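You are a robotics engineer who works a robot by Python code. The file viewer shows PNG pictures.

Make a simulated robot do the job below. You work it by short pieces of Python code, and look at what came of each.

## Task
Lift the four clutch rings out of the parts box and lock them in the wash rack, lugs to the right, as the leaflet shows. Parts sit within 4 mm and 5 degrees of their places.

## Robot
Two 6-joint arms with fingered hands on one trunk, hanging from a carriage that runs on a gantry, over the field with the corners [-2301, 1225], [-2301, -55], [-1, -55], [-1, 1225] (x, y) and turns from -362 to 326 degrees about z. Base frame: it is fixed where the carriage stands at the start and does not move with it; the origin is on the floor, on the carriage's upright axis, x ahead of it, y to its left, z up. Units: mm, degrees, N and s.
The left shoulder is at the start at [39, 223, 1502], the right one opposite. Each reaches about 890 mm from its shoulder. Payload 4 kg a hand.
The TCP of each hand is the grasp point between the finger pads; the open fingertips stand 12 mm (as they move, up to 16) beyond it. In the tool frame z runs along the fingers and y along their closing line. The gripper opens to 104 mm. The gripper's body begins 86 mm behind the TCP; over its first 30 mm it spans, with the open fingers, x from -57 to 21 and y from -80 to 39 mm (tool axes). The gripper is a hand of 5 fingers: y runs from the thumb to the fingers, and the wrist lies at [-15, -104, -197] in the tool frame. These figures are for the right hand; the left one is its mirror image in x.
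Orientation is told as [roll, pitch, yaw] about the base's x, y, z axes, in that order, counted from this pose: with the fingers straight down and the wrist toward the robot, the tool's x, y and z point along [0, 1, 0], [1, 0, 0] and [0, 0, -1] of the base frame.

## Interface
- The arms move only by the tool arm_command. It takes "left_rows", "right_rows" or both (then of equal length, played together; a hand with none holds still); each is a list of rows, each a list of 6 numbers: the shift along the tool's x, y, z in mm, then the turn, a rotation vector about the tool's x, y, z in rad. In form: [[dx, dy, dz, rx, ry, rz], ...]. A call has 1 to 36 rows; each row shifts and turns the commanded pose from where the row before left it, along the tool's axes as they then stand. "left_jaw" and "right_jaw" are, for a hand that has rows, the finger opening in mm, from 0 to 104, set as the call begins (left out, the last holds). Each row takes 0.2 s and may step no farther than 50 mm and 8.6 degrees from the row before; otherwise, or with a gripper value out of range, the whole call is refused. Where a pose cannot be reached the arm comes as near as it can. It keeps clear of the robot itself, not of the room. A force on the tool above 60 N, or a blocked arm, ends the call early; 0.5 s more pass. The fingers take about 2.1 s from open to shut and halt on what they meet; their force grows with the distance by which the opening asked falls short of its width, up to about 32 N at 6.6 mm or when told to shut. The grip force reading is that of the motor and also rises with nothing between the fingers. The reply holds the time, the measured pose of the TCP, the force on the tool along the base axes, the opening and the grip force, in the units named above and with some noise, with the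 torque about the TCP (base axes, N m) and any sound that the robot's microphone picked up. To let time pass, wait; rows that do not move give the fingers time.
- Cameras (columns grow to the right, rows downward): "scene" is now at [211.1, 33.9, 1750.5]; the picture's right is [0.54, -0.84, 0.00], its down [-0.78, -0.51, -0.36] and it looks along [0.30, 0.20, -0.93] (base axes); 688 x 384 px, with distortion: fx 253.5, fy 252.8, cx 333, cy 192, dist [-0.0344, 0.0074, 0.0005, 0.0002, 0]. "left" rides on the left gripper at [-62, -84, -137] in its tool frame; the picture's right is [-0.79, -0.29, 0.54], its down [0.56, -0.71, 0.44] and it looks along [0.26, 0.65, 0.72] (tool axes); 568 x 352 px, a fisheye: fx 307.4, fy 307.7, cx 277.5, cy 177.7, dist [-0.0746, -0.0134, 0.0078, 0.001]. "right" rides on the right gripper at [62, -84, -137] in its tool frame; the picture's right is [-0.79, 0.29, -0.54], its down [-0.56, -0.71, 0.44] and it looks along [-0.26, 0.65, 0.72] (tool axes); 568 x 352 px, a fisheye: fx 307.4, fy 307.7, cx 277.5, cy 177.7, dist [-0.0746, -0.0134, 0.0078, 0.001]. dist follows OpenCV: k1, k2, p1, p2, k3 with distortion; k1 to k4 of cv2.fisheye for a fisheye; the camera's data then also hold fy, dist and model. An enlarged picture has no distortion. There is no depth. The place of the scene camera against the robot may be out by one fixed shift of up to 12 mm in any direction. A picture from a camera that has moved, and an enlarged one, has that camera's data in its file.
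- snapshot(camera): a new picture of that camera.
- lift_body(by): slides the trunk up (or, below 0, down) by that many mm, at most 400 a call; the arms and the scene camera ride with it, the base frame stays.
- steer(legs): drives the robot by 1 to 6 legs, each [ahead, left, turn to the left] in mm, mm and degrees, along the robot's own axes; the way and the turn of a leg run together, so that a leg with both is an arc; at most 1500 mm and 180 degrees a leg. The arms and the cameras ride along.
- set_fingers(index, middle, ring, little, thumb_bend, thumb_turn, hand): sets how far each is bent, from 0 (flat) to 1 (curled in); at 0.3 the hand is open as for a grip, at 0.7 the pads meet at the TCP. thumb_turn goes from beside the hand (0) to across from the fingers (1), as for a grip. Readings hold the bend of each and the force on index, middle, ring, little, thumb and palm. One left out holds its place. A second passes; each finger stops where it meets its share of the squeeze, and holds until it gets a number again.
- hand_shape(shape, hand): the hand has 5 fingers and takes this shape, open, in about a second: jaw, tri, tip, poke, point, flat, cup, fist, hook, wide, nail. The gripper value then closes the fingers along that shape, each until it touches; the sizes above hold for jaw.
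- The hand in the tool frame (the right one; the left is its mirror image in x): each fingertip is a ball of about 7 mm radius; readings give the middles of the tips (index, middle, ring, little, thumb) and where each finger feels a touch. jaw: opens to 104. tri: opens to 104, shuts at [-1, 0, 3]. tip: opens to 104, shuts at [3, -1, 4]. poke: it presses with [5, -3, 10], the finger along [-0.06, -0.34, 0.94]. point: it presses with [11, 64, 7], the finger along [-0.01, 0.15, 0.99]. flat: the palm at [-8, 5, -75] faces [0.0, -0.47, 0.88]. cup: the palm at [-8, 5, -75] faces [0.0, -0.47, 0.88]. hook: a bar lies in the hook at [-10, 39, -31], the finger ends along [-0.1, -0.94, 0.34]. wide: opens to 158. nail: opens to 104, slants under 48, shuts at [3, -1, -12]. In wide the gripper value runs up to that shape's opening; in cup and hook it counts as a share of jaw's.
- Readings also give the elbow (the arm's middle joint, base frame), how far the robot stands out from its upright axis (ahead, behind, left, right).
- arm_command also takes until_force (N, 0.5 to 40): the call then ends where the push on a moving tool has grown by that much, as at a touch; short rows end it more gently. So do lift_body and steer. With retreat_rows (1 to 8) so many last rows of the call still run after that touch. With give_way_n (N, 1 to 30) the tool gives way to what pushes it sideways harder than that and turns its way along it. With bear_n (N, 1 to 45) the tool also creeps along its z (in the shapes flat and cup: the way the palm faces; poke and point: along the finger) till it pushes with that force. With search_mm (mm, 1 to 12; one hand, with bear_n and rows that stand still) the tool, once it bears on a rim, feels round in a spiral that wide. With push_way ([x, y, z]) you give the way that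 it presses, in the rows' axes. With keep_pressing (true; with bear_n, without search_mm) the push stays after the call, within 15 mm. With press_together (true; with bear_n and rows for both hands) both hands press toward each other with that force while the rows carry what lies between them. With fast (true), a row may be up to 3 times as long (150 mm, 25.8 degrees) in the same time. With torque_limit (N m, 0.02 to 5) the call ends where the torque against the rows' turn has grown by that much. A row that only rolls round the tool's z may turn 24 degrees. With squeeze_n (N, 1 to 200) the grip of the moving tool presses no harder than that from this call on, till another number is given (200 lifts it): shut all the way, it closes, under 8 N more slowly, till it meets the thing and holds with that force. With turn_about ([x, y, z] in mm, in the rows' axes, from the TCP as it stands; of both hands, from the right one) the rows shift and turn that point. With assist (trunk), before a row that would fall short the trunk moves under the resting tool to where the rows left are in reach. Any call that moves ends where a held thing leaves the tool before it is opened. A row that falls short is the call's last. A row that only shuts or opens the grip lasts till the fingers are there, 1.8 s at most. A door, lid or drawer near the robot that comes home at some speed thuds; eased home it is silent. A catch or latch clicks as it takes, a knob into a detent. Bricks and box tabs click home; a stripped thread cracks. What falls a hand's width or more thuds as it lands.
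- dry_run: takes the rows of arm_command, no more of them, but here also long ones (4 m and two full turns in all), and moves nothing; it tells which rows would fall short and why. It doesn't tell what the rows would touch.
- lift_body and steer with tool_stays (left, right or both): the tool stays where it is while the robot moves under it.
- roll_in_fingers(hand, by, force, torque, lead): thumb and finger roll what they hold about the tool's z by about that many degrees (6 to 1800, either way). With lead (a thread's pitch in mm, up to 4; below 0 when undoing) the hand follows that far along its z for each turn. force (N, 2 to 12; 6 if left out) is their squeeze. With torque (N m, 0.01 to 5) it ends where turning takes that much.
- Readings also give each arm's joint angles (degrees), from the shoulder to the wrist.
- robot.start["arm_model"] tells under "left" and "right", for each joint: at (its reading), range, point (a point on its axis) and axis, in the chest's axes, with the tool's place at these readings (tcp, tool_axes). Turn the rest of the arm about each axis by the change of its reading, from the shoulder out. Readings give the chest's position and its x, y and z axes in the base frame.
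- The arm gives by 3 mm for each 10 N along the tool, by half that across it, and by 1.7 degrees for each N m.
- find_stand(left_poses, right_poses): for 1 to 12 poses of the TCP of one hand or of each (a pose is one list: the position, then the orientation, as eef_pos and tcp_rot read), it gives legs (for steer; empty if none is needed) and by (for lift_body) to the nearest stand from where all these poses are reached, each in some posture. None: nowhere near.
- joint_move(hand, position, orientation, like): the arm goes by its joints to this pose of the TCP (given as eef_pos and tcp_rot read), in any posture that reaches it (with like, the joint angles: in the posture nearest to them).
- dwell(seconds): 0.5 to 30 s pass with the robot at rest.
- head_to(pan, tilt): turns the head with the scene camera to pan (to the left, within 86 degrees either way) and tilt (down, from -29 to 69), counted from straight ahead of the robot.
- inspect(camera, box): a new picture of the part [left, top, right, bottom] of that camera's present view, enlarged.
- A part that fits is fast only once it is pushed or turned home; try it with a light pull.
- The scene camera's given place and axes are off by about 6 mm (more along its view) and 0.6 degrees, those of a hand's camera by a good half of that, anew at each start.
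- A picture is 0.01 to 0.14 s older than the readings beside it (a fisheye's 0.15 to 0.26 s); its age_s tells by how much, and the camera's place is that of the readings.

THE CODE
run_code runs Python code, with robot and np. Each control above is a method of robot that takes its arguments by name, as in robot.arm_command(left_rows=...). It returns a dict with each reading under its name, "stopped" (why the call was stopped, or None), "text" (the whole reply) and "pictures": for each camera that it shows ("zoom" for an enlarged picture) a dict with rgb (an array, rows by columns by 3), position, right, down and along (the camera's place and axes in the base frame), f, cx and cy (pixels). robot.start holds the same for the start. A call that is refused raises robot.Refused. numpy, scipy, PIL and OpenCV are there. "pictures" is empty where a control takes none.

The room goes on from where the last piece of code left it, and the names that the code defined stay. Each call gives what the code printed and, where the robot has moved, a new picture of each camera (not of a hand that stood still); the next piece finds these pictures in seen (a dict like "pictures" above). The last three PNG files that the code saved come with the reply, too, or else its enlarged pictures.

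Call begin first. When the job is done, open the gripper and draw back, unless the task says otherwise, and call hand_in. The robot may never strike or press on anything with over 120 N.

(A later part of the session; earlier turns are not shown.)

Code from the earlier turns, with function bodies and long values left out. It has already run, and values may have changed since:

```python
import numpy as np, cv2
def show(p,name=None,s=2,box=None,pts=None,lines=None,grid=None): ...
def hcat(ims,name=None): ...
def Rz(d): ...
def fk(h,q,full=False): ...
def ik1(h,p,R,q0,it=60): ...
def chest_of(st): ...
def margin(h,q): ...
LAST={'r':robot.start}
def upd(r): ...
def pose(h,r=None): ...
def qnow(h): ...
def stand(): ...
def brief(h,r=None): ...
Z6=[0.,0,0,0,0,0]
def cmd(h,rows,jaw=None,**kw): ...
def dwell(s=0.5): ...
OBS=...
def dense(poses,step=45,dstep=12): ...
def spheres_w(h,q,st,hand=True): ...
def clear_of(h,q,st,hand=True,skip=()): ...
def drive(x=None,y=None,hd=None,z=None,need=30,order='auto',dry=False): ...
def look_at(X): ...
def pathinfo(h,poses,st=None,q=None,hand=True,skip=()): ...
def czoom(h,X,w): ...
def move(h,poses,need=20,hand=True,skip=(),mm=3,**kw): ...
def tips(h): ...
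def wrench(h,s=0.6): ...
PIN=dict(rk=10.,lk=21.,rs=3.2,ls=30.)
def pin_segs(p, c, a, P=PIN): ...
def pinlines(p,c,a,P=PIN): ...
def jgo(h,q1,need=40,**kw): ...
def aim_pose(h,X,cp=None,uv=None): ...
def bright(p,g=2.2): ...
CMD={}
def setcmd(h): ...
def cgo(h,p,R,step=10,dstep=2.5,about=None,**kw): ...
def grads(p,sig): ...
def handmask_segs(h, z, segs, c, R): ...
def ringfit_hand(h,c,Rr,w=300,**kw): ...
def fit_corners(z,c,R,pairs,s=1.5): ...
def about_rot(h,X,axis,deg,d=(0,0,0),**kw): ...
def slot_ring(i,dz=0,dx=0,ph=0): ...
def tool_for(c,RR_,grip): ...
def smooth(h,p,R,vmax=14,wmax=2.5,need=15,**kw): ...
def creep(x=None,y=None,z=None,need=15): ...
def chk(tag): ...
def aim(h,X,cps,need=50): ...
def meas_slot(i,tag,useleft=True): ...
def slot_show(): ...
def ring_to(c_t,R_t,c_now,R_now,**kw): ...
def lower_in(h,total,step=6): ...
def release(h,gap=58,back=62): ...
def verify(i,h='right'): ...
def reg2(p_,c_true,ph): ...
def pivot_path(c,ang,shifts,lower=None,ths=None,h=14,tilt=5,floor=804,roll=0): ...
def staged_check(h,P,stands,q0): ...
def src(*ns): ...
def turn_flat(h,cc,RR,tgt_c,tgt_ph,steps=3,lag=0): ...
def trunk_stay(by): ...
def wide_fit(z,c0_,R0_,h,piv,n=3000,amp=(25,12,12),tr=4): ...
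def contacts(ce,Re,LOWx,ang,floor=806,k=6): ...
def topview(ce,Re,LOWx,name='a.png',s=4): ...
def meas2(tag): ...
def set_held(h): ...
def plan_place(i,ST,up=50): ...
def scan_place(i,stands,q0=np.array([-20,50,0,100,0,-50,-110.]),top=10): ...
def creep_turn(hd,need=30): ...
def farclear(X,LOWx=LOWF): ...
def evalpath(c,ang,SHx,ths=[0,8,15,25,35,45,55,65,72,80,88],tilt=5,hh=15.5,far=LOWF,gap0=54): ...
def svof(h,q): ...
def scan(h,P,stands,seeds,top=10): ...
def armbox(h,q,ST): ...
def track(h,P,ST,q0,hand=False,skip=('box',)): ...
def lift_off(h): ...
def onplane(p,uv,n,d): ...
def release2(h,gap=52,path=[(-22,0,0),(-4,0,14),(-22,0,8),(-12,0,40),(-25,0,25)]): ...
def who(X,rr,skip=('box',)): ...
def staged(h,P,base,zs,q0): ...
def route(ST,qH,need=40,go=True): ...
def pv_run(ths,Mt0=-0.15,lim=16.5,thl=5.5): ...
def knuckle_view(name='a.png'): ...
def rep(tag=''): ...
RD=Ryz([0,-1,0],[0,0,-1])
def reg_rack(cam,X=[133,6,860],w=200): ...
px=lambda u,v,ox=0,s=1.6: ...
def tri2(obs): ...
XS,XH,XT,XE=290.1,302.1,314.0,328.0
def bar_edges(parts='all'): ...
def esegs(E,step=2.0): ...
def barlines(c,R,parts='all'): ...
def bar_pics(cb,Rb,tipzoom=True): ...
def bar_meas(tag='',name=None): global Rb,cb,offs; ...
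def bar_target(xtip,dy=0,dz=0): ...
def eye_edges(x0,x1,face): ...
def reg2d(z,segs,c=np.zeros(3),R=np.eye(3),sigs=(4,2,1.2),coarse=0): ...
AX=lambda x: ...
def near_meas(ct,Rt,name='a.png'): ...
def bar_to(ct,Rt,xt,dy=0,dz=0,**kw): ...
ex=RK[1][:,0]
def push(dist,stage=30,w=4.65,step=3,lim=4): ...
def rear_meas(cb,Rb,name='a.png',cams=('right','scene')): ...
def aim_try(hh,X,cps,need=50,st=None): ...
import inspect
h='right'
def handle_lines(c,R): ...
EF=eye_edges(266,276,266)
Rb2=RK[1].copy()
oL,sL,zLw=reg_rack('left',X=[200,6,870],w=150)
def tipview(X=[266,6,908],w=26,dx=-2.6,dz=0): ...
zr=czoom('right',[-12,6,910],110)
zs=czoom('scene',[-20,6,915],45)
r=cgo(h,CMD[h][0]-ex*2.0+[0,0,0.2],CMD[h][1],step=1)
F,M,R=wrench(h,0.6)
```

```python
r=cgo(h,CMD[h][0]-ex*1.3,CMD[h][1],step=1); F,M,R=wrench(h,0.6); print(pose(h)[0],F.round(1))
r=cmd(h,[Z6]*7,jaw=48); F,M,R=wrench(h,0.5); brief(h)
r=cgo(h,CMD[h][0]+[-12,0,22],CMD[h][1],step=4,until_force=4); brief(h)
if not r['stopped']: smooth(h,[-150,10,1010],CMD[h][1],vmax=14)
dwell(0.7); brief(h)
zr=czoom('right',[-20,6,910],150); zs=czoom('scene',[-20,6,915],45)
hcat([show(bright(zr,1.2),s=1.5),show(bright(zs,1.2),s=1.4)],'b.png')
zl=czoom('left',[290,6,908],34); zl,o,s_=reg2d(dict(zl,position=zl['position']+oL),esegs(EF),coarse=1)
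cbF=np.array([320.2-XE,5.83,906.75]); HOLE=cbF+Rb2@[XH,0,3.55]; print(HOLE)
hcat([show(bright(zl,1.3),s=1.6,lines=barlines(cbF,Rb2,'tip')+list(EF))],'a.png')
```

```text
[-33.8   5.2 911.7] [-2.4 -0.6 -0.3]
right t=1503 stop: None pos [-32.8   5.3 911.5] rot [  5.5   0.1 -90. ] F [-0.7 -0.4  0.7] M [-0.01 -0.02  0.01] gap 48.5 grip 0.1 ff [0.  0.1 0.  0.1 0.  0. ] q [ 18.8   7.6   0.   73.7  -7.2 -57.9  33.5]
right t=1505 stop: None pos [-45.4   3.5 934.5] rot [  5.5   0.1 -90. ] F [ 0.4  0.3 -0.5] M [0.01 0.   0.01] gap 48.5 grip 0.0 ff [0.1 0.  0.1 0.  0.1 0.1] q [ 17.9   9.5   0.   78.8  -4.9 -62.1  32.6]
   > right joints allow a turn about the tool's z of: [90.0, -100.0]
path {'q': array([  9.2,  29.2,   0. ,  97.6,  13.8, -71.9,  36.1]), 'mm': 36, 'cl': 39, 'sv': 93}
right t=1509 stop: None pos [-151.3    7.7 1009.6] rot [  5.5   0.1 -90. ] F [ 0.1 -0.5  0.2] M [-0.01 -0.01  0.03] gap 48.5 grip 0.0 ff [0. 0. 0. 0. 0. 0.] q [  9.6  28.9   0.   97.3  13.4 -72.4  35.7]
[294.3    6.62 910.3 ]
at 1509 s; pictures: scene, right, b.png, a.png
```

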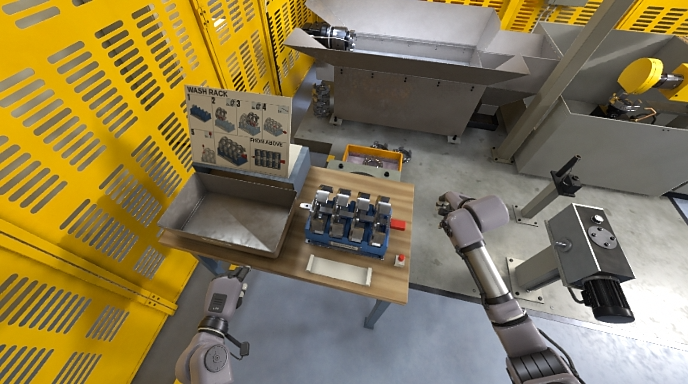

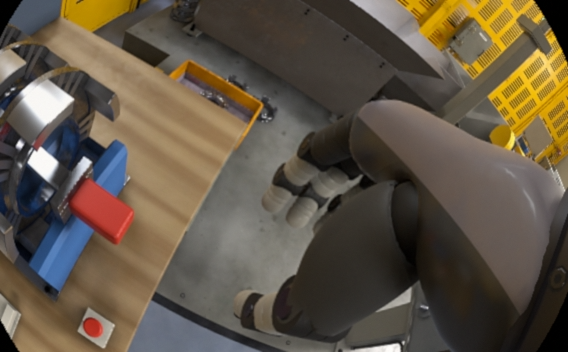

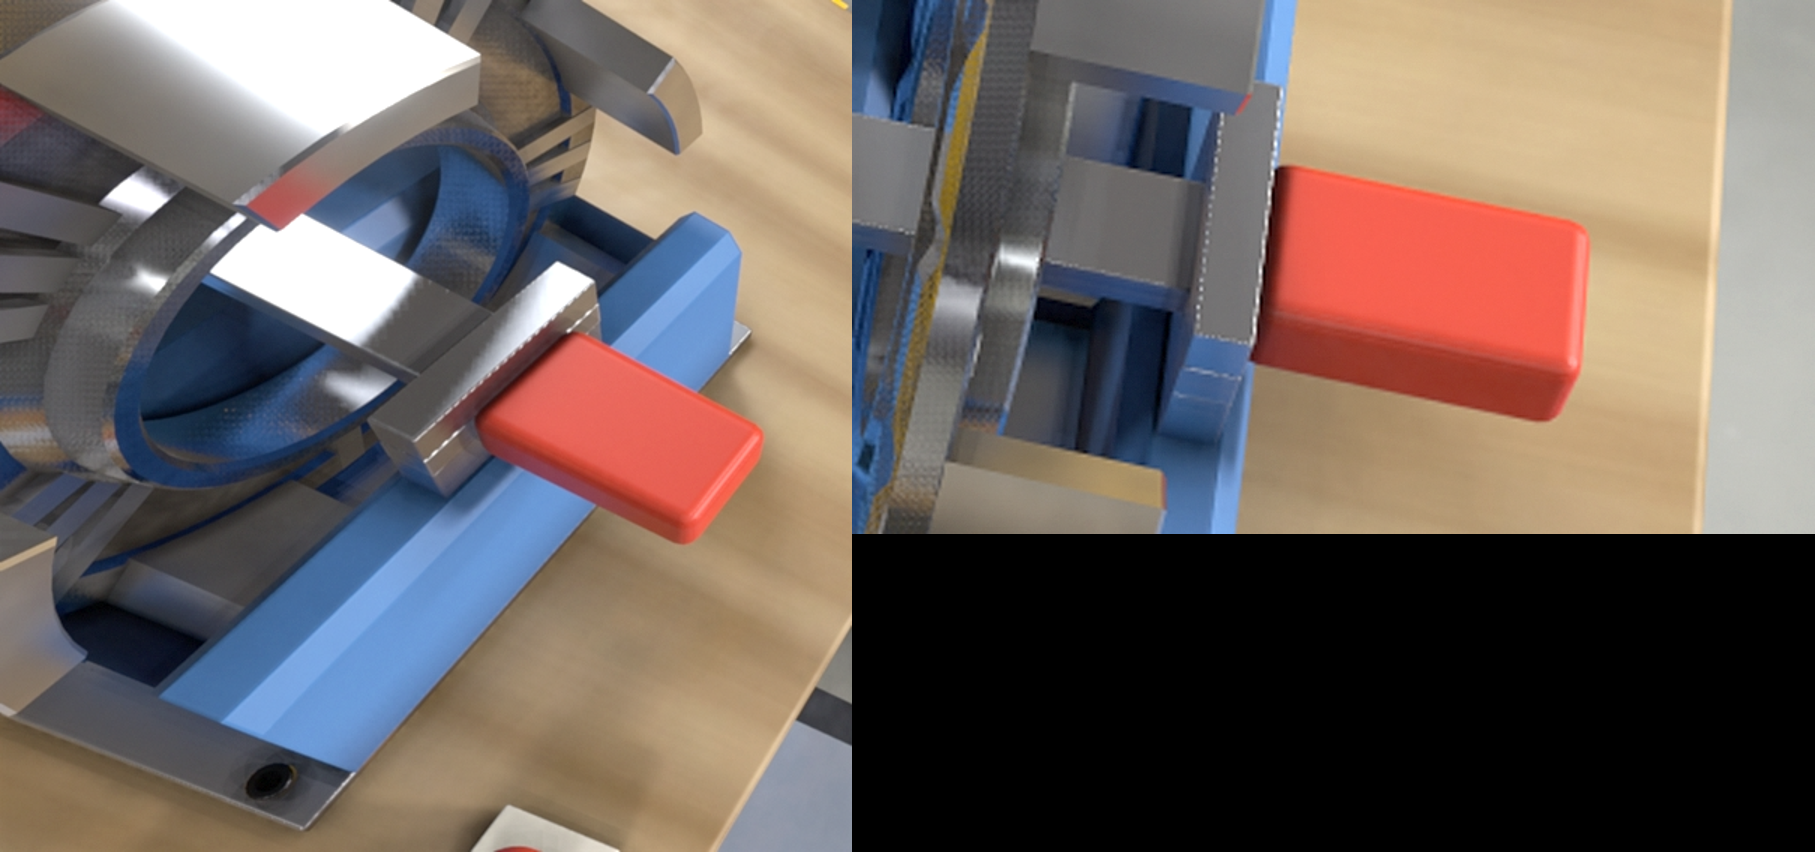

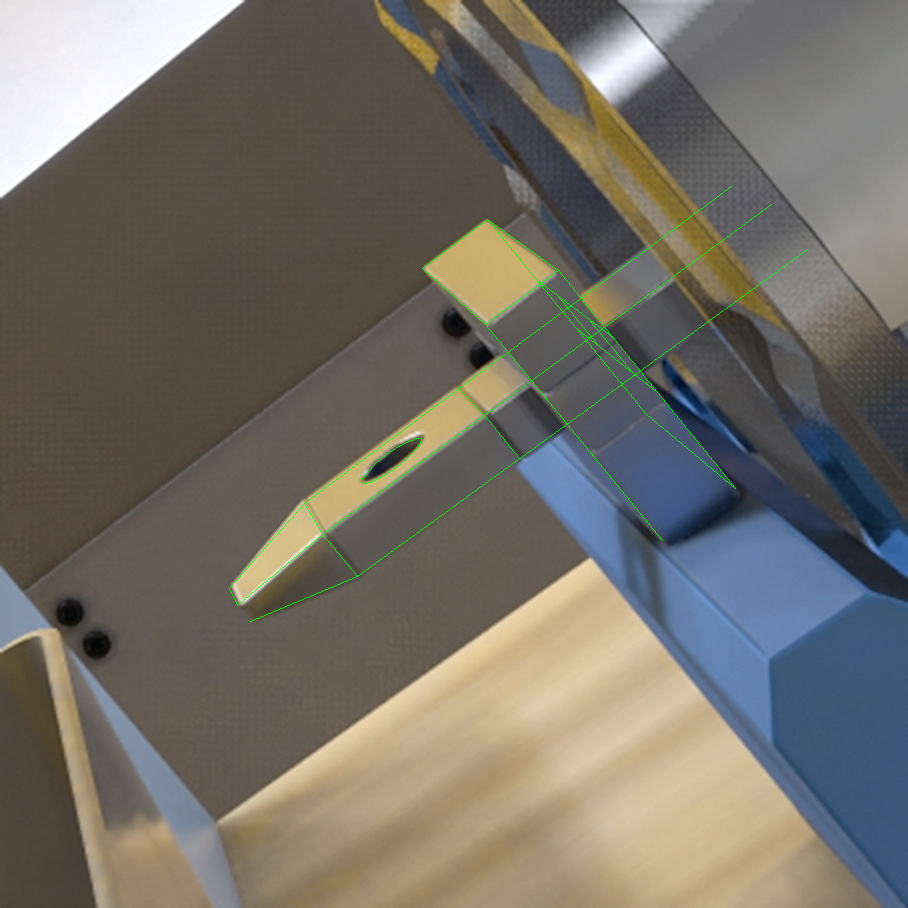

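```python
OBS['bar']=([5,150,800],[255,210,828]); OBS['handle']=([-66,-11,898],[-10,22,916]); OBS['bartip']=([276,-5,903],[321,18,911])
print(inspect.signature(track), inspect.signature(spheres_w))
PINK=np.array([-70,96.5,841.5])
Pp=[(np.array([-70,110,1000.]),RD),(np.array([-70,96.5,847.]),RD),(np.array([-70,110,1000.]),RD),(np.array([0,150,1060.]),RD),(np.array([297,100,1060.]),RD),(np.array([297,6.6,1000.]),RD),(np.array([297,6.6,926.]),RD)]
Pd=dense(Pp,60,12); print(len(Pd))
sts=[(x,y,hd,z) for x in (-250,-150,-60,-10) for y in (500,580,660,740) for hd in (-110,-90,-75,-60) for z in (1320,1420,1500)]
import time; t_=time.time()
saveOBS=dict(OBS)
for k in ['pin','bartip','eye1','handle']: OBS.pop(k)
res=scan('left',Pd,sts,[np.array([10,10,0,85,0,-55,-30.])],top=20); print(time.time()-t_)
OBS.update(saveOBS)
```

```text
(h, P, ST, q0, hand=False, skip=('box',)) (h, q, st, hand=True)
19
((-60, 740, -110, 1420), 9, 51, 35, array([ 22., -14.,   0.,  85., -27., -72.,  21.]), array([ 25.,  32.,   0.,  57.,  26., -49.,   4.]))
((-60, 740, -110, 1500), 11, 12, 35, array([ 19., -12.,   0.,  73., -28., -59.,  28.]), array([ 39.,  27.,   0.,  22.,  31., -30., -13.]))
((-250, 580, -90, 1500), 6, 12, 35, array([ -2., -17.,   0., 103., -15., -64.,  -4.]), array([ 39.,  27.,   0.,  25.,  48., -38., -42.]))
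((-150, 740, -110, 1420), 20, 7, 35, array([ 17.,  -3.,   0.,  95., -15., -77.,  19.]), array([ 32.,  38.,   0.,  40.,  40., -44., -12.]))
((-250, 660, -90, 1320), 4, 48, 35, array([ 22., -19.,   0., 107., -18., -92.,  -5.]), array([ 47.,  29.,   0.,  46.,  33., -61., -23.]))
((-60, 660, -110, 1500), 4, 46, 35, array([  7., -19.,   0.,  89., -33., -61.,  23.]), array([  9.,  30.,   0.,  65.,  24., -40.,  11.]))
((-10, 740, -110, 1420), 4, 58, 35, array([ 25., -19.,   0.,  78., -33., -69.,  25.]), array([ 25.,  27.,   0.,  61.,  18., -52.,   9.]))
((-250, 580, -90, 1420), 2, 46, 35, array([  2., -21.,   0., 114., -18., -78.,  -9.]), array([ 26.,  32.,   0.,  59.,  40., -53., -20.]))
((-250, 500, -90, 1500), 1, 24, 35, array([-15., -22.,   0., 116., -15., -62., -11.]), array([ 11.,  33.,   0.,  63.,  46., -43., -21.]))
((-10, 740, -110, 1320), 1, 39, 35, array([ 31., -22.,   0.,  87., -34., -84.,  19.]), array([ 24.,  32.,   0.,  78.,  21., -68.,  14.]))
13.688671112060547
at 1509 s; pictures: none, as the robot has not moved
```

```python
saveOBS=dict(OBS)
for k in ['pin','bartip','eye1','handle']: OBS.pop(k)
P1=dense([(np.array([-70,110,1060.]),RD),(np.array([-70,96.5,847.]),RD)],60,12)
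sts=[(x,y,hd,z) for x in (-420,-340,-260,-180) for y in (620,700,780) for hd in (-105,-90,-75) for z in (1360,1420,1480)]
res1=scan('left',P1,sts,[np.array([10,10,0,85,0,-55,-30.])],top=60 if False else 0)
for a in res1:
    if a[5][1]>0 and a[6][1]>0 and a[2]>=22 and a[3]>=45: print(a[1:])
print()
P2=dense([(np.array([297,100,1060.]),RD),(np.array([297,6.6,1000.]),RD),(np.array([297,6.6,926.]),RD)],60,12)
sts=[(x,y,hd,z) for x in (-100,-10) for y in (560,620,700,780) for hd in (-105,-90,-75) for z in (1360,1420,1480)]
res2=scan('left',P2,sts,[np.array([10,10,0,85,0,-55,-30.])],top=0)
for a in res2:
    if a[5][1]>0 and a[6][1]>0 and a[2]>=22 and a[3]>=45: print(a[1:])
OBS.update(saveOBS)
```

```text
((-340, 780, -105, 1360), 26, 87, 43, array([ 26.,  25.,   0.,  99.,  16., -89.,  16.]), array([ 21.,  17.,   0.,  69.,   9., -54.,  11.]))
((-420, 700, -90, 1360), 23, 92, 43, array([ 29.,  15.,   0., 101.,  15., -92.,   3.]), array([ 22.,  10.,   0.,  72.,  11., -57.,  -4.]))
((-260, 780, -105, 1360), 23, 92, 43, array([ 30.,  10.,   0.,  98.,   1., -92.,  13.]), array([ 23.,   7.,   0.,  68.,  -2., -55.,  15.]))
((-420, 700, -90, 1480), 31, 46, 43, array([ 20.,  12.,   0.,  90.,  12., -74.,   0.]), array([ 31.,   8.,   0.,  36.,  15., -30., -12.]))
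((-260, 700, -105, 1420), 26, 85, 43, array([ 13.,   9.,   0., 112.,  -1., -89.,  15.]), array([  9.,   5.,   0.,  76.,  -5., -50.,  18.]))
((-420, 620, -90, 1420), 28, 77, 43, array([ 10.,  19.,   0., 115.,  17., -87.,   8.]), array([  7.,  11.,   0.,  80.,  12., -51.,  -2.]))
((-420, 780, -90, 1360), 31, 57, 43, array([ 41.,  11.,   0.,  79.,  11., -84.,  -2.]), array([ 41.,   8.,   0.,  41.,  11., -45.,  -8.]))
((-260, 620, -105, 1480), 24, 70, 43, array([ -3.,   5.,   0., 120.,  -5., -81.,  16.]), array([ -2.,   3.,   0.,  78., -10., -40.,  22.]))
((-340, 700, -105, 1420), 31, 73, 43, array([  7.,  28.,   0., 113.,  16., -84.,  24.]), array([  7.,  16.,   0.,  77.,   6., -48.,  16.]))
((-420, 780, -105, 1420), 41, 60, 43, array([ 18.,  36.,   0.,  92.,  26., -74.,  16.]), array([ 25.,  23.,   0.,  49.,  21., -39.,  -0.]))
((-420, 700, -105, 1480), 40, 58, 43, array([ -2.,  41.,   0., 104.,  25., -65.,  27.]), array([ 10.,  22.,   0.,  58.,  19., -33.,   5.]))
((-340, 780, -105, 1420), 35, 73, 43, array([ 22.,  23.,   0.,  95.,  14., -80.,  15.]), array([ 24.,  15.,   0.,  54.,   8., -42.,   9.]))
((-420, 700, -90, 1420), 32, 78, 43, array([ 24.,  14.,   0.,  97.,  13., -83.,   2.]), array([ 24.,   9.,   0.,  58.,  12., -45.,  -6.]))
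((-420, 780, -105, 1360), 33, 76, 43, array([ 22.,  40.,   0.,  97.,  30., -82.,  18.]), array([ 20.,  26.,   0.,  65.,  21., -51.,   6.]))
((-420, 620, -90, 1480), 32, 70, 43, array([  6.,  17.,   0., 108.,  15., -77.,   5.]), array([ 11.,   9.,   0.,  65.,  13., -39.,  -6.]))
((-340, 700, -105, 1480), 36, 65, 43, array([  4.,  24.,   0., 106.,  12., -74.,  22.]), array([ 10.,  13.,   0.,  62.,   5., -36.,  14.]))
((-420, 700, -105, 1420), 33, 57, 43, array([ -2.,  49.,   0., 111.,  31., -70.,  33.]), array([  5.,  26.,   0.,  74.,  19., -44.,  12.]))
((-260, 780, -105, 1420), 30, 74, 43, array([ 25.,  10.,   0.,  93.,   1., -83.,  14.]), array([ 25.,   7.,   0.,  54.,  -4., -43.,  16.]))
((-340, 620, -105, 1480), 23, 67, 43, array([-11.,  28.,   0., 121.,  11., -74.,  30.]), array([ -5.,  13.,   0.,  79.,   2., -39.,  19.]))
((-260, 700, -105, 1480), 28, 64, 43, array([  9.,   8.,   0., 105.,  -2., -79.,  16.]), array([ 12.,   5.,   0.,  61.,  -8., -37.,  20.]))
((-340, 700, -105, 1360), 22, 60, 43, array([ 12.,  32.,   0., 119.,  20., -93.,  26.]), array([  5.,  18.,   0.,  89.,   8., -59.,  17.]))

((-10, 700, -105, 1480), 40, 72, 35, array([  3.,  31.,   0., 104.,  18., -71.,  23.]), array([ 25.,  19.,   0.,  54.,  14., -44.,   6.]))
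((-10, 620, -90, 1480), 27, 84, 35, array([  9.,   7.,   0., 107.,   7., -79.,   2.]), array([ 24.,   4.,   0.,  62.,   5., -49.,  -3.]))
((-100, 620, -90, 1480), 37, 75, 35, array([  7.,  25.,   0., 104.,  23., -73.,   6.]), array([ 27.,  14.,   0.,  56.,  18., -47., -10.]))
((-10, 620, -105, 1480), 25, 62, 35, array([-14.,  39.,   0., 119.,  17., -68.,  35.]), array([  7.,  21.,   0.,  78.,  13., -50.,  14.]))
((-100, 560, -90, 1480), 29, 74, 35, array([ -5.,  32.,   0., 115.,  25., -70.,  14.]), array([ 14.,  16.,   0.,  74.,  19., -51.,  -6.]))
((-10, 560, -90, 1480), 25, 79, 35, array([ -1.,   9.,   0., 119.,   8., -80.,   5.]), array([ 12.,   5.,   0.,  79.,   5., -54.,  -1.]))
((-10, 620, -90, 1420), 25, 82, 35, array([ 13.,   8.,   0., 114.,   8., -90.,   3.]), array([ 23.,   5.,   0.,  75.,   5., -60.,  -1.]))
((-100, 560, -90, 1420), 22, 56, 35, array([ -3.,  39.,   0., 122.,  30., -76.,  20.]), array([ 13.,  18.,   0.,  85.,  19., -61.,  -2.]))
((-10, 700, -105, 1420), 33, 70, 35, array([  5.,  36.,   0., 111.,  23., -79.,  26.]), array([ 22.,  22.,   0.,  68.,  15., -55.,   9.]))
((-10, 700, -90, 1360), 22, 91, 35, array([ 30.,   7.,   0., 100.,   6., -93.,   1.]), array([ 39.,   4.,   0.,  58.,   5., -61.,  -2.]))
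((-100, 620, -90, 1420), 33, 77, 35, array([ 10.,  29.,   0., 110.,  26., -82.,  10.]), array([ 25.,  15.,   0.,  69.,  18., -58.,  -6.]))
((-10, 700, -105, 1360), 28, 56, 35, array([  9.,  42.,   0., 116.,  28., -86.,  30.]), array([ 22.,  24.,   0.,  79.,  16., -65.,  11.]))
((-100, 620, -90, 1360), 25, 65, 35, array([ 15.,  32.,   0., 115.,  30., -90.,  13.]), array([ 25.,  17.,   0.,  79.,  18., -68.,  -3.]))
((-100, 700, -105, 1420), 38, 49, 35, array([ -6.,  58.,   0., 106.,  39., -61.,  33.]), array([ 23.,  31.,   0.,  61.,  28., -51.,   1.]))
((-100, 700, -90, 1360), 26, 70, 35, array([ 30.,  22.,   0.,  96.,  22., -89.,   2.]), array([ 43.,  13.,   0.,  51.,  15., -58., -10.]))
((-10, 700, -90, 1420), 27, 68, 35, array([ 25.,   6.,   0.,  95.,   6., -84.,   1.]), array([ 41.,   4.,   0.,  45.,   5., -49.,  -3.]))
((-100, 700, -105, 1480), 42, 50, 35, array([ -4.,  48.,   0.,  99.,  33., -58.,  26.]), array([ 28.,  27.,   0.,  44.,  29., -40.,  -7.]))
((-10, 780, -105, 1360), 29, 65, 35, array([ 26.,  31.,   0.,  96.,  22., -86.,  16.]), array([ 42.,  20.,   0.,  48.,  14., -55.,   2.]))
at 1509 s; pictures: none, as the robot has not moved
```

```python
STP=(-400,660,-90,1420); STI=(-50,620,-90,1420)
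qL=np.array([12,12,0,118,10,-92,5.]); qR=np.array([8,22,0,108,15,-70,20.])
for hh,q in (('left',qL),('right',qR)):
    for ST in (stand(),(-8.5,700,-90,1420),STP):
        c,C=chest_of(ST); p,R=fk(hh,q); print(hh,np.round(ST),(C@p+c).round(0),(C@R)[:,2].round(2),round(clear_of(hh,q,ST)),round(margin(hh,q)))
    q0=qnow(hh); print('path',min(clear_of(hh,q0+(q-q0)*f,stand()) for f in np.linspace(0,1,25)))
print(stand())
```

```text
left [  -9.  700.  -60. 1421.] [ 521.  420. 1079.] [ 0.02  0.   -1.  ] 223 23
left [  -8.  700.  -90. 1420.] [ 312.  193. 1078.] [ 0.02 -0.01 -1.  ] 94 23
left [-400  660  -90 1420] [ -79.  153. 1078.] [ 0.02 -0.01 -1.  ] 86 23
path 108.9096706886707
right [  -9.  700.  -60. 1421.] [ -68.   38. 1044.] [ 0.14 -0.1  -0.98] 66 36
right [  -8.  700.  -90. 1420.] [-388.  155. 1043.] [ 0.08 -0.16 -0.98] 333 36
right [-400  660  -90 1420] [-780.  115. 1043.] [ 0.08 -0.16 -0.98] 366 36
path 65.78665943340413
(-9.0, 700.1, np.float64(-60.20466102036839), 1421.1)
at 1509 s; pictures: none, as the robot has not moved
```

```python
jgo('left',qL,need=60)
print(drive(*STP,dry=True))
drive(*STP,need=50)
print(stand())
look_at(PINK); dwell(0.6); brief('left'); brief('right')
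```

```text
jgo clear 109
left t=1513 stop: None pos [ 522.1  420.8 1078.7] rot [  0.9  -0.8 -60. ] F [ 0.  -0.7  0.6] M [-0.02 -0.03 -0.02] gap 38.5 grip 0.1 ff [0.  0.  0.  0.1 0.  0.1] q [ 11.9  12.3   0.  118.1  10.3 -91.8   5.3]
   > left joints allow a turn about the tool's z of: [90.0, -100.0]
drive clearance 78
None
drive clearance 78
stand [-397.6   663.4   -90.33 1419.9 ]
(-397.6, 663.4, np.float64(-90.32658240636775), 1419.9)
left t=1520 stop: None pos [ -80.1  155.3 1078.3] rot [  0.9  -0.8 -90.2] F [-0.2 -0.2 -0.3] M [-0.03 -0.03  0.01] gap 38.5 grip 0.1 ff [0.  0.1 0.  0.  0.  0.1] q [ 11.9  12.2   0.  118.1  10.2 -91.8   5.2]
right t=1520 stop: None pos [-868.2  135.  1009.1] rot [   5.7    0.1 -120.2] F [ 0.6 -0.4  0.1] M [ 0.01  0.   -0.03] gap 48.5 grip 0.1 ff [0.1 0.  0.  0.1 0.  0. ] q [  9.6  28.9   0.   97.3  13.4 -72.4  35.7]
at 1520 s; pictures: scene, right, left
```

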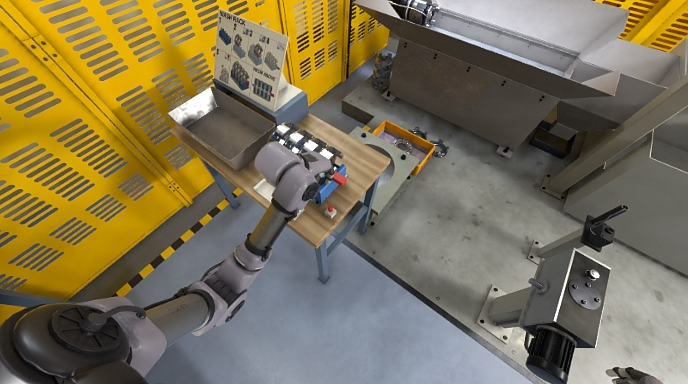

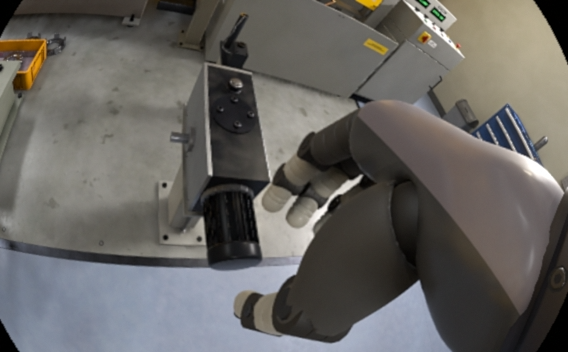

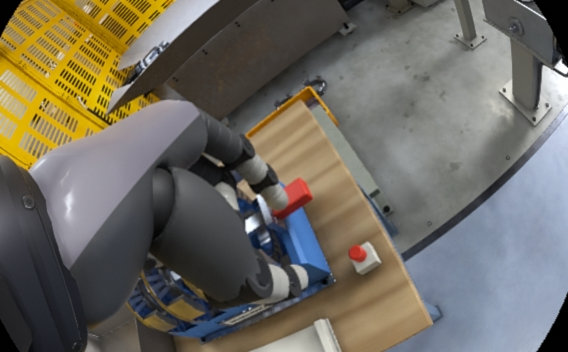

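```python
for cp in [(-480,200,980),(-520,130,960),(-560,160,1000),(-520,260,950),(-600,120,950),(-450,300,1000)]:
    for uv in [(160,130),(208,80),(118,150),(90,110)]:
        pr,Rr_=aim_pose('right',PINK+[0,0,20],cp,uv); inf=pathinfo('right',[(pr,Rr_)])
        print(cp,uv,pr.round(0),inf)
```

```text
(-480, 200, 980) (160, 130) [-371.  170.  862.] {'q': array([ 22.7,  -6.8,   0. ,  51.1,  64.3, -65. , -22.5]), 'mm': 16, 'cl': 227, 'sv': 48}
(-480, 200, 980) (208, 80) [-374.  188.  857.] {'q': array([ 29.8,  -7.2,   0. ,  40.4,  60.8, -73. , -34. ]), 'mm': 16, 'cl': 217, 'sv': 33}
(-480, 200, 980) (118, 150) [-383.  157.  856.] {'q': array([ 18. ,  -7.5,   0. ,  58.8,  59.1, -58.5, -13.7]), 'mm': 15, 'cl': 244, 'sv': 58}
(-480, 200, 980) (90, 110) [-405.  157.  842.] {'q': array([ 17.1,  -8.5,   0. ,  62.2,  46.7, -59.1, -11.5]), 'mm': 14, 'cl': 263, 'sv': 68}
(-520, 130, 960) (160, 130) [-400.  128.  849.] None
(-520, 130, 960) (208, 80) [-405.  145.  845.] None
(-520, 130, 960) (118, 150) [-409.  115.  841.] None
(-520, 130, 960) (90, 110) [-430.  111.  825.] None
(-560, 160, 1000) (160, 130) [-447.  151.  882.] {'q': array([ 34.6,   1.1,   0. ,  35.1,  70.6, -75.2, -25.2]), 'mm': 24, 'cl': 300, 'sv': 22}
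(-560, 160, 1000) (208, 80) [-451.  170.  879.] None
(-560, 160, 1000) (118, 150) [-457.  138.  875.] {'q': array([ 27.3,   1. ,   0. ,  48.7,  66.2, -69.3, -14. ]), 'mm': 24, 'cl': 297, 'sv': 44}
(-560, 160, 1000) (90, 110) [-479.  135.  860.] {'q': array([ 26.7,   0.4,   0. ,  52.1,  55.7, -69.2, -14.3]), 'mm': 23, 'cl': 291, 'sv': 53}
(-520, 260, 950) (160, 130) [-409.  206.  844.] {'q': array([ 12.2,  -2.1,   0. ,  60.6,  75.9, -62.4, -32.7]), 'mm': 21, 'cl': 265, 'sv': 55}
(-520, 260, 950) (208, 80) [-410.  222.  836.] {'q': array([ 16.5,  -3. ,   0. ,  56.6,  68.5, -71.4, -40.6]), 'mm': 20, 'cl': 253, 'sv': 55}
(-520, 260, 950) (118, 150) [-420.  194.  839.] {'q': array([  8.4,  -2.5,   0. ,  66. ,  73.3, -54.5, -25.1]), 'mm': 21, 'cl': 283, 'sv': 57}
(-520, 260, 950) (90, 110) [-441.  195.  823.] {'q': array([  6.8,  -3.5,   0. ,  70.6,  59.6, -53.4, -20.4]), 'mm': 19, 'cl': 302, 'sv': 65}
(-600, 120, 950) (160, 130) [-475.  122.  845.] None
(-600, 120, 950) (208, 80) [-480.  137.  841.] None
(-600, 120, 950) (118, 150) [-483.  108.  837.] None
(-600, 120, 950) (90, 110) [-503.  103.  820.] None
(-450, 300, 1000) (160, 130) [-362.  234.  879.] {'q': array([ -2.3, -14.9,   0. ,  87.4,  48.4, -58.6, -15.7]), 'mm': 8, 'cl': 233, 'sv': 80}
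(-450, 300, 1000) (208, 80) [-361.  253.  872.] {'q': array([  1.4, -14.8,   0. ,  84.7,  44.6, -69.8, -22.1]), 'mm': 8, 'cl': 219, 'sv': 89}
(-450, 300, 1000) (118, 150) [-376.  223.  877.] {'q': array([ -5.2, -16.3,   0. ,  89.9,  43.2, -51.3,  -9.5]), 'mm': 7, 'cl': 252, 'sv': 76}
(-450, 300, 1000) (90, 110) [-398.  228.  863.] {'q': array([ -5.8, -18.1,   0. ,  91.8,  29.7, -53. ,  -6.1]), 'mm': 5, 'cl': 270, 'sv': 85}
at 1520 s; pictures: none, as the robot has not moved
```

```python
pr,Rr_=aim_pose('right',PINK+[0,0,20],(-530,180,985),(118,150)); move('right',[(pr,Rr_)],need=100)
h='left'
upd(robot.hand_shape(shape='tri',hand='left')); r=cmd(h,[Z6]*8,jaw=40); dwell(0.4); print(LAST['r']['left_fingertips']); setcmd(h)
pin_obs=OBS.pop('pin')
smooth(h,[-71,105,985],RD,vmax=16,need=15)
smooth(h,[-71,96.5,915],RD,vmax=12,need=5)
dwell(0.7); brief(h)
zl=czoom('left',PINK,110); zr=czoom('right',PINK+[0,0,40],90); zs=czoom('scene',PINK+[0,0,30],60)
hcat([show(bright(z,1.1),s=1.1,lines=pinlines(z,PINK,np.array([0,0,1.])),pts=tips(h)) for z in (zl,zr)]+[show(zs,s=1.0,lines=pinlines(zs,PINK,np.array([0,0,1.])),pts=tips(h))],'a.png')
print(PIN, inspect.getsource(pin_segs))
```

```text
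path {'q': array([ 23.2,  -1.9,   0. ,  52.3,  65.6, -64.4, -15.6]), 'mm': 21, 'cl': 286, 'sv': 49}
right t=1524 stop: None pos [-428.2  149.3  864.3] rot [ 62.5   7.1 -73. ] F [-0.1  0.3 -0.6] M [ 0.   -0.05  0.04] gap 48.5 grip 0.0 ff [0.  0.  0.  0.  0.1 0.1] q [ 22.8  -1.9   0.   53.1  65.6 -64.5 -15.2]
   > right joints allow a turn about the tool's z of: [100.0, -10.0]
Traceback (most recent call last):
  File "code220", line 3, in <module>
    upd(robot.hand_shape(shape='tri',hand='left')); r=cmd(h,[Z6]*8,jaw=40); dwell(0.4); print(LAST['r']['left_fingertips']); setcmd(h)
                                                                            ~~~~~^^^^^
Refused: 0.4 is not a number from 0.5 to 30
at 1527 s; pictures: scene, right
```

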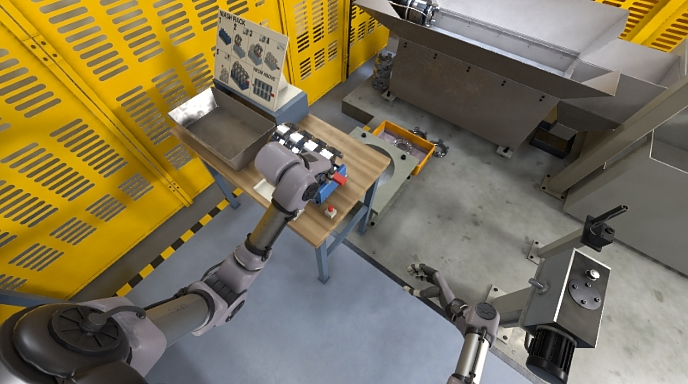

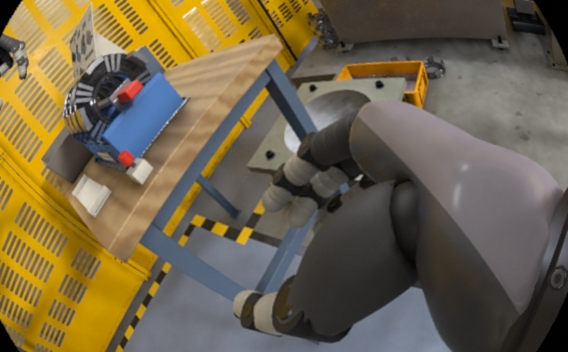

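```python
dwell(0.5); print(LAST['r']['left_fingertips'],LAST['r']['left_shape']); setcmd(h)
pin_obs=OBS.pop('pin')
smooth(h,[-73,105,985],RD,vmax=16,need=15)
smooth(h,[-71,96.5,915],RD,vmax=12,need=5)
dwell(0.7); brief(h)
zl=czoom('left',PINK,110); zr=czoom('right',PINK+[0,0,40],90); zs=czoom('scene',PINK+[0,0,30],60)
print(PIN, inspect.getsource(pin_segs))
hcat([show(bright(z,1.1),s=1.1,lines=pinlines(z,PINK,np.array([0,0,1.])),pts=tips(h)) for z in (zl,zr)]+[show(zs,s=1.0,lines=pinlines(zs,PINK,np.array([0,0,1.])),pts=tips(h))],'a.png')
```

```text
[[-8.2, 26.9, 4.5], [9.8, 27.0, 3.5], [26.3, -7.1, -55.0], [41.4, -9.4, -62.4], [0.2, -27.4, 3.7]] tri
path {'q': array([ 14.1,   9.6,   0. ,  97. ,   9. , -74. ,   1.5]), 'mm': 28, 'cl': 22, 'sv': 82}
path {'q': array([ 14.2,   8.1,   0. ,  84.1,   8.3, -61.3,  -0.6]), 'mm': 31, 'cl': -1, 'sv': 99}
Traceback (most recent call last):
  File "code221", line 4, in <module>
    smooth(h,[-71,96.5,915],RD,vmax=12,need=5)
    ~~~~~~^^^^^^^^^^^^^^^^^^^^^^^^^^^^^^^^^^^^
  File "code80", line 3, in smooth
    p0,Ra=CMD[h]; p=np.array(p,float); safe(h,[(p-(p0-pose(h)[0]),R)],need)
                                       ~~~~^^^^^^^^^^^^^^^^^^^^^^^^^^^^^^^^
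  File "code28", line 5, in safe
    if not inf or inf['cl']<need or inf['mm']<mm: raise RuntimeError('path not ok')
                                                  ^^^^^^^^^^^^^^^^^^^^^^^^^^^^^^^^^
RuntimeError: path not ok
at 1531 s; pictures: scene, left
```

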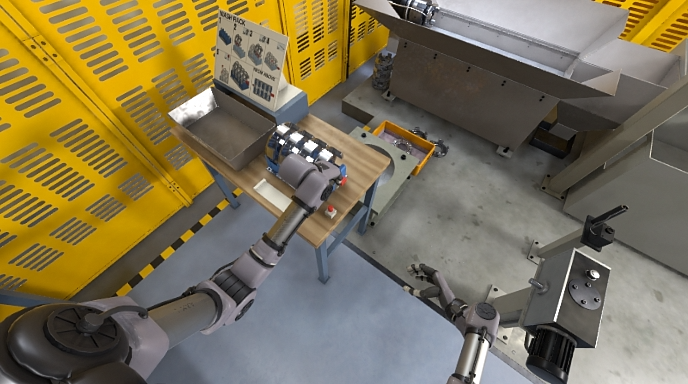

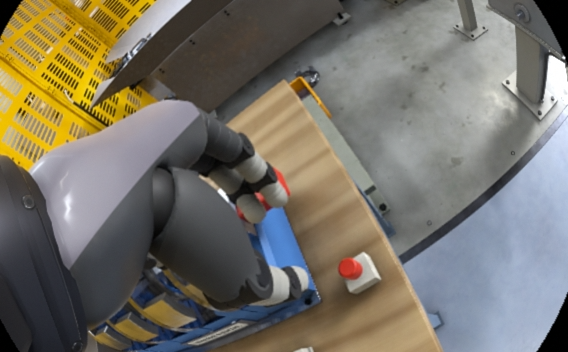

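```python
st=stand(); c,C=chest_of(st)
for z in (960,915,880,847):
    q,e=ik1(h,C.T@(np.array([-71,96.5,z])-c),C.T@RD,qnow(h),40); X,rr=spheres_w(h,q,st,True); w_=who(X,rr); print(z,w_,X[w_[2]].round(0),rr[w_[2]])
X,rr=spheres_w(h,qnow(h),st,True); t,R=pose(h); print(np.c_[((X-t)@R).round(0),rr][-16:])
dwell(0.6)
zl=czoom('left',PINK,130); zr=czoom('right',[-70,80,940],160); zs=czoom('scene',[-50,80,930],100)
hcat([show(bright(z,1.1),s=1.1,lines=pinlines(z,PINK,np.array([0,0,1.])),pts=tips(h)) for z in (zl,zr)]+[show(zs,s=1.0,lines=pinlines(zs,PINK,np.array([0,0,1.])),pts=tips(h))],'a.png')
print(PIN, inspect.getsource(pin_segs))
```

```text
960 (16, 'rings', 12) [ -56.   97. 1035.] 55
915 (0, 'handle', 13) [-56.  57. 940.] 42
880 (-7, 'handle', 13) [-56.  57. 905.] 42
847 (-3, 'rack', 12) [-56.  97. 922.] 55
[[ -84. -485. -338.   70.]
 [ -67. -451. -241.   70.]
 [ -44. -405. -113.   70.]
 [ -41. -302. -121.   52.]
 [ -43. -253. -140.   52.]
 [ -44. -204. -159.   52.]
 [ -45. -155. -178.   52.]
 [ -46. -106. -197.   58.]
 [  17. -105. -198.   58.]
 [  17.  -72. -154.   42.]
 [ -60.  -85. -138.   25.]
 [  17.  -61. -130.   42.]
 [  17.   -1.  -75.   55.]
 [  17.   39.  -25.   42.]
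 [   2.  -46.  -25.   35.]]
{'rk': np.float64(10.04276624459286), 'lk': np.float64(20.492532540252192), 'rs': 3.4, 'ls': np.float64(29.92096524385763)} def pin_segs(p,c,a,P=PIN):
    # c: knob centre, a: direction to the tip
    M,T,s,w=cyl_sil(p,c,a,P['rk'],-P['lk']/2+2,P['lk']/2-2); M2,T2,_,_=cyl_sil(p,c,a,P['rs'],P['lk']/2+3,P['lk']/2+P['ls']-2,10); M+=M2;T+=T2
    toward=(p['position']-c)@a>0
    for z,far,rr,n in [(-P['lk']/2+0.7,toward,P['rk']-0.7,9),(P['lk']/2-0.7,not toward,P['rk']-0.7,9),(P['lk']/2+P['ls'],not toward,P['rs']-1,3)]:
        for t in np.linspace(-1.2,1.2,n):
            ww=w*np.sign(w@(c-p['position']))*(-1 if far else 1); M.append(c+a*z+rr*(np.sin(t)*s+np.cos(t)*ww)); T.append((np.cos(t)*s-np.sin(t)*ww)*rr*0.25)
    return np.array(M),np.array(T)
at 1531 s; pictures: scene, a.png
```

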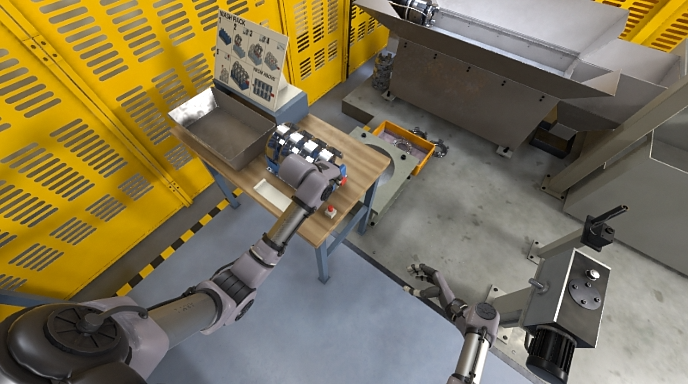

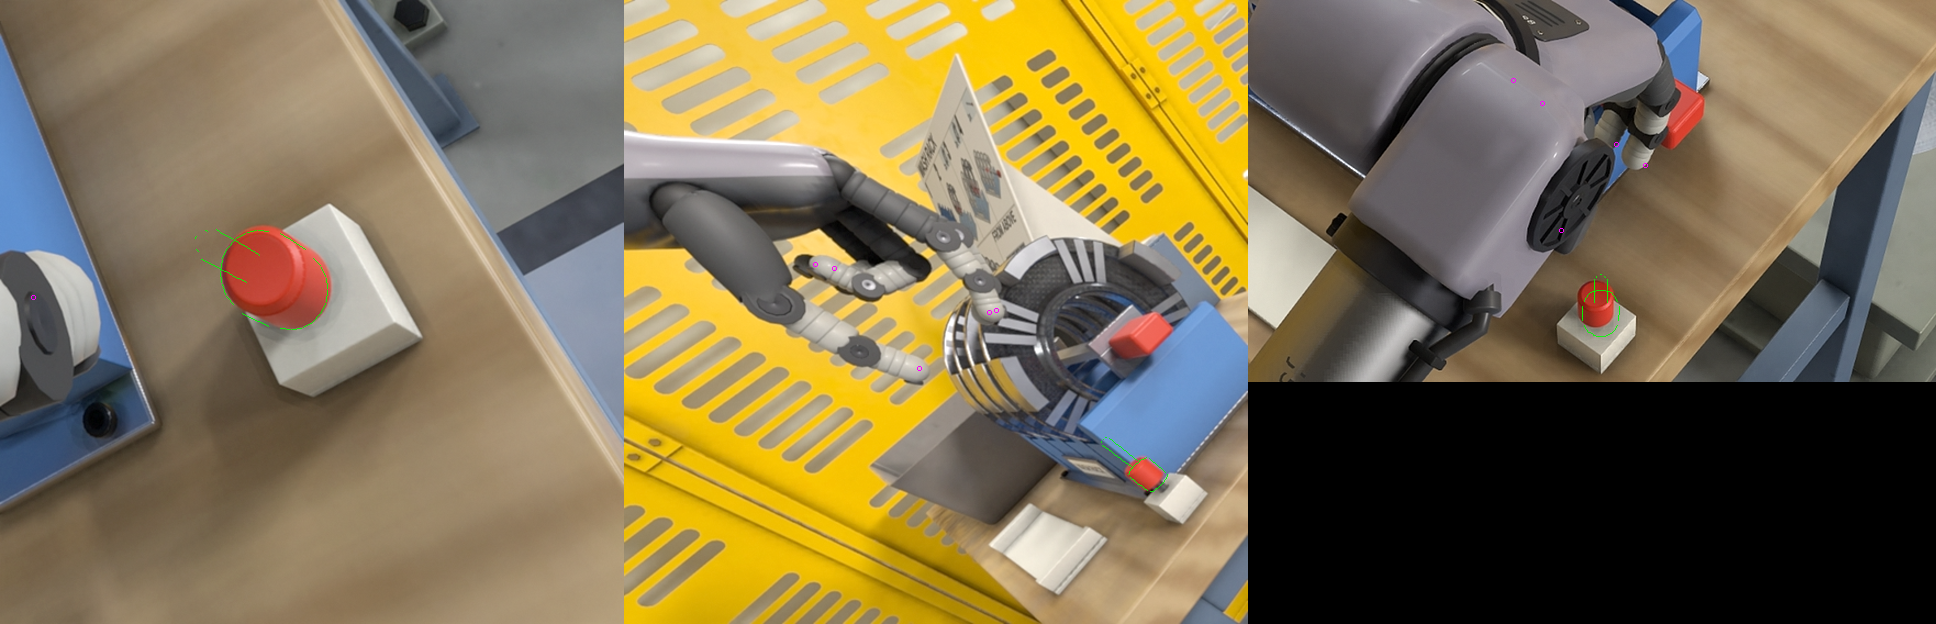

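```python
RP=Rz(-25)@RD
print(pathinfo(h,[(np.array([-71,100,985.]),RP),(np.array([-71,96.5,847.]),RP)],hand=False))
smooth(h,[-72,98,975],RP,vmax=10,wmax=3,need=5)
r=cgo(h,[-71,97,890],RP,step=5,until_force=3); dwell(0.7); brief(h)
DN=np.array([0,0,-1.])
zl=czoom('left',PINK+[0,0,15],130); zr=czoom('right',[-70,90,870],70); zs=czoom('scene',[-60,90,870],60)
hcat([show(bright(z,1.1),s=1.1,lines=pinlines(z,PINK,DN),pts=tips(h)) for z in (zl,zr)]+[show(zs,s=1.0,lines=pinlines(zs,PINK,DN),pts=tips(h))],'a.png')
```

```text
{'q': array([ 18.8,  12.5,   0. ,  67.9,  32.7, -55.7, -36.4]), 'mm': 35, 'cl': 19, 'sv': 83}
path {'q': array([ 17.6,  16. ,   0. ,  91.4,  31. , -75. , -23.7]), 'mm': 34, 'cl': 26, 'sv': 101}
left t=1539 stop: None pos [-70.4  96.8 889.6] rot [   0.3    0.1 -114.8] F [-0.1 -0.2  0.9] M [-0.01 -0.02  0.01] gap 39.0 grip 0.1 ff [0.  0.  0.  0.1 0.  0. ] q [ 17.2  13.7   0.   77.3  31.3 -62.4 -31.4]
at 1539 s; pictures: scene, left, a.png
```

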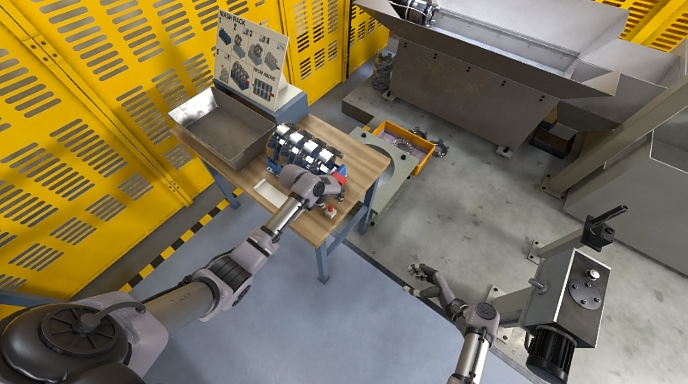

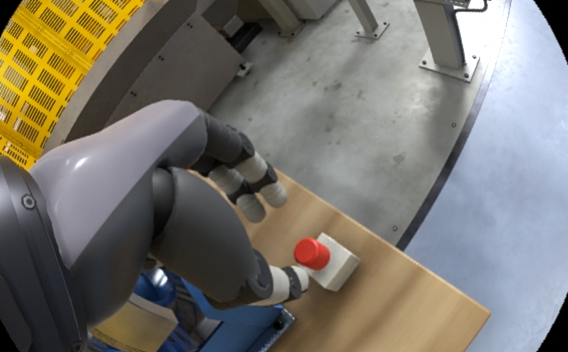

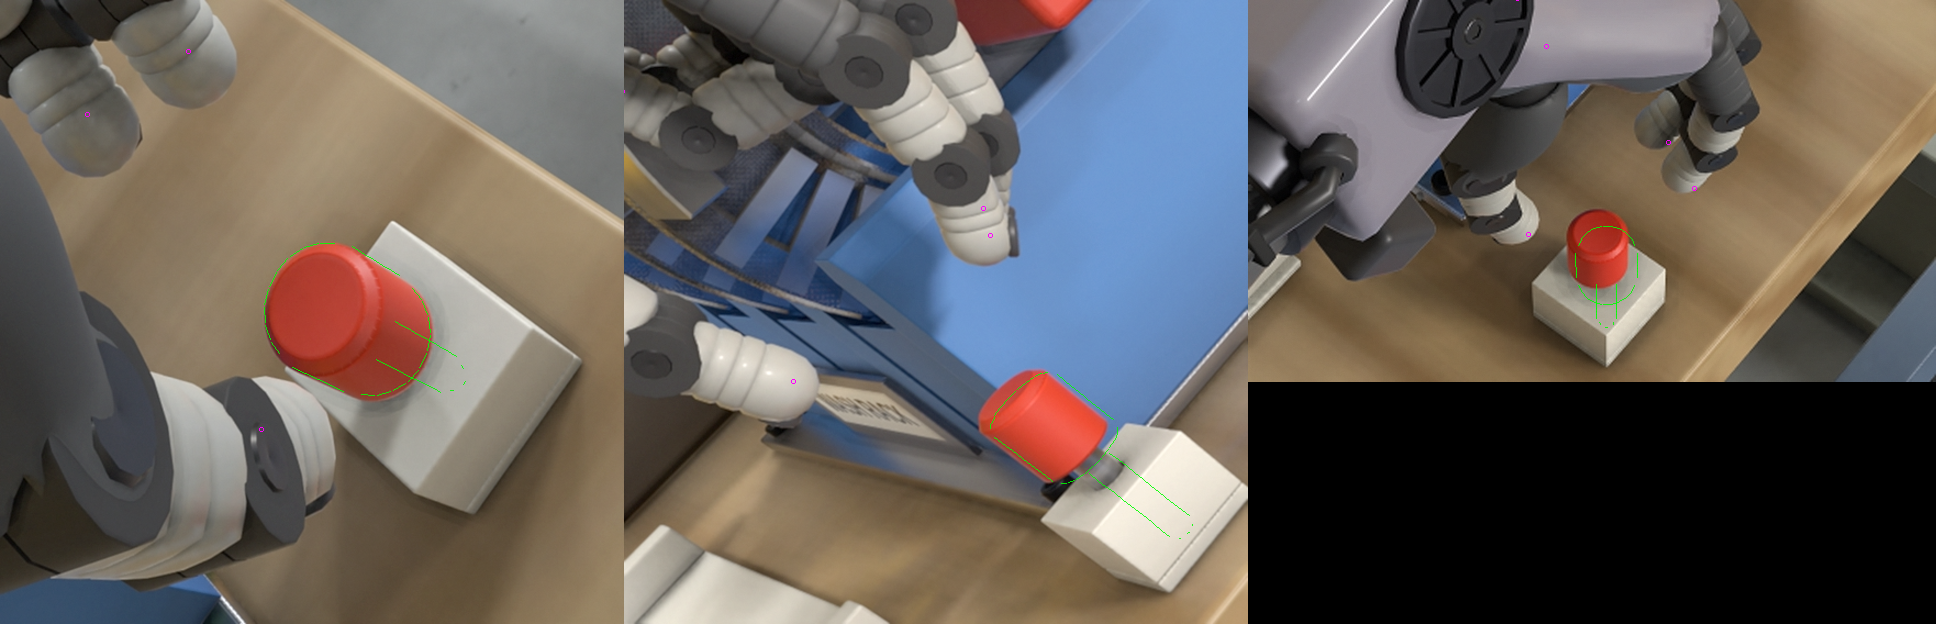

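```python
GP=PINK-RP@np.array([0.7,1.0,0])+[0,0,5.0]; print(GP)
off=CMD[h][0]-pose(h)[0]; print(off)
r=cgo(h,GP+[-0.5,0,0],RP,step=4,until_force=3); dwell(0.7); brief(h); print(np.round(tips(h),1))
zl=czoom('left',PINK+[0,0,0],130); zr=czoom('right',[-70,96,850],55); zs=czoom('scene',[-60,90,860],50)
hcat([show(bright(z,1.1),s=1.1,lines=pinlines(z,PINK,DN),pts=tips(h)) for z in (zl,zr)]+[show(zs,s=1.0,lines=pinlines(zs,PINK,DN),pts=tips(h))],'a.png')
```

```text
[-70.21  97.7  846.5 ]
[-0.6  0.2  0.4]
left t=1542 stop: None pos [-69.6  99.7 848. ] rot [   0.3    0.1 -114.8] F [-0.1 -0.1 -0.6] M [0.01 0.01 0.05] gap 39.0 grip 0.1 ff [0.  0.1 0.1 0.  0.  0.1] q [ 18.4  12.7   0.   68.2  32.7 -55.6 -36.3]
[[-88.3  78.7 843.4]
 [-72.   71.1 844.5]
 [-43.   95.1 903.1]
 [-28.4  90.9 910.6]
 [-57.9 124.5 844.3]]
at 1542 s; pictures: scene, left, a.png
```

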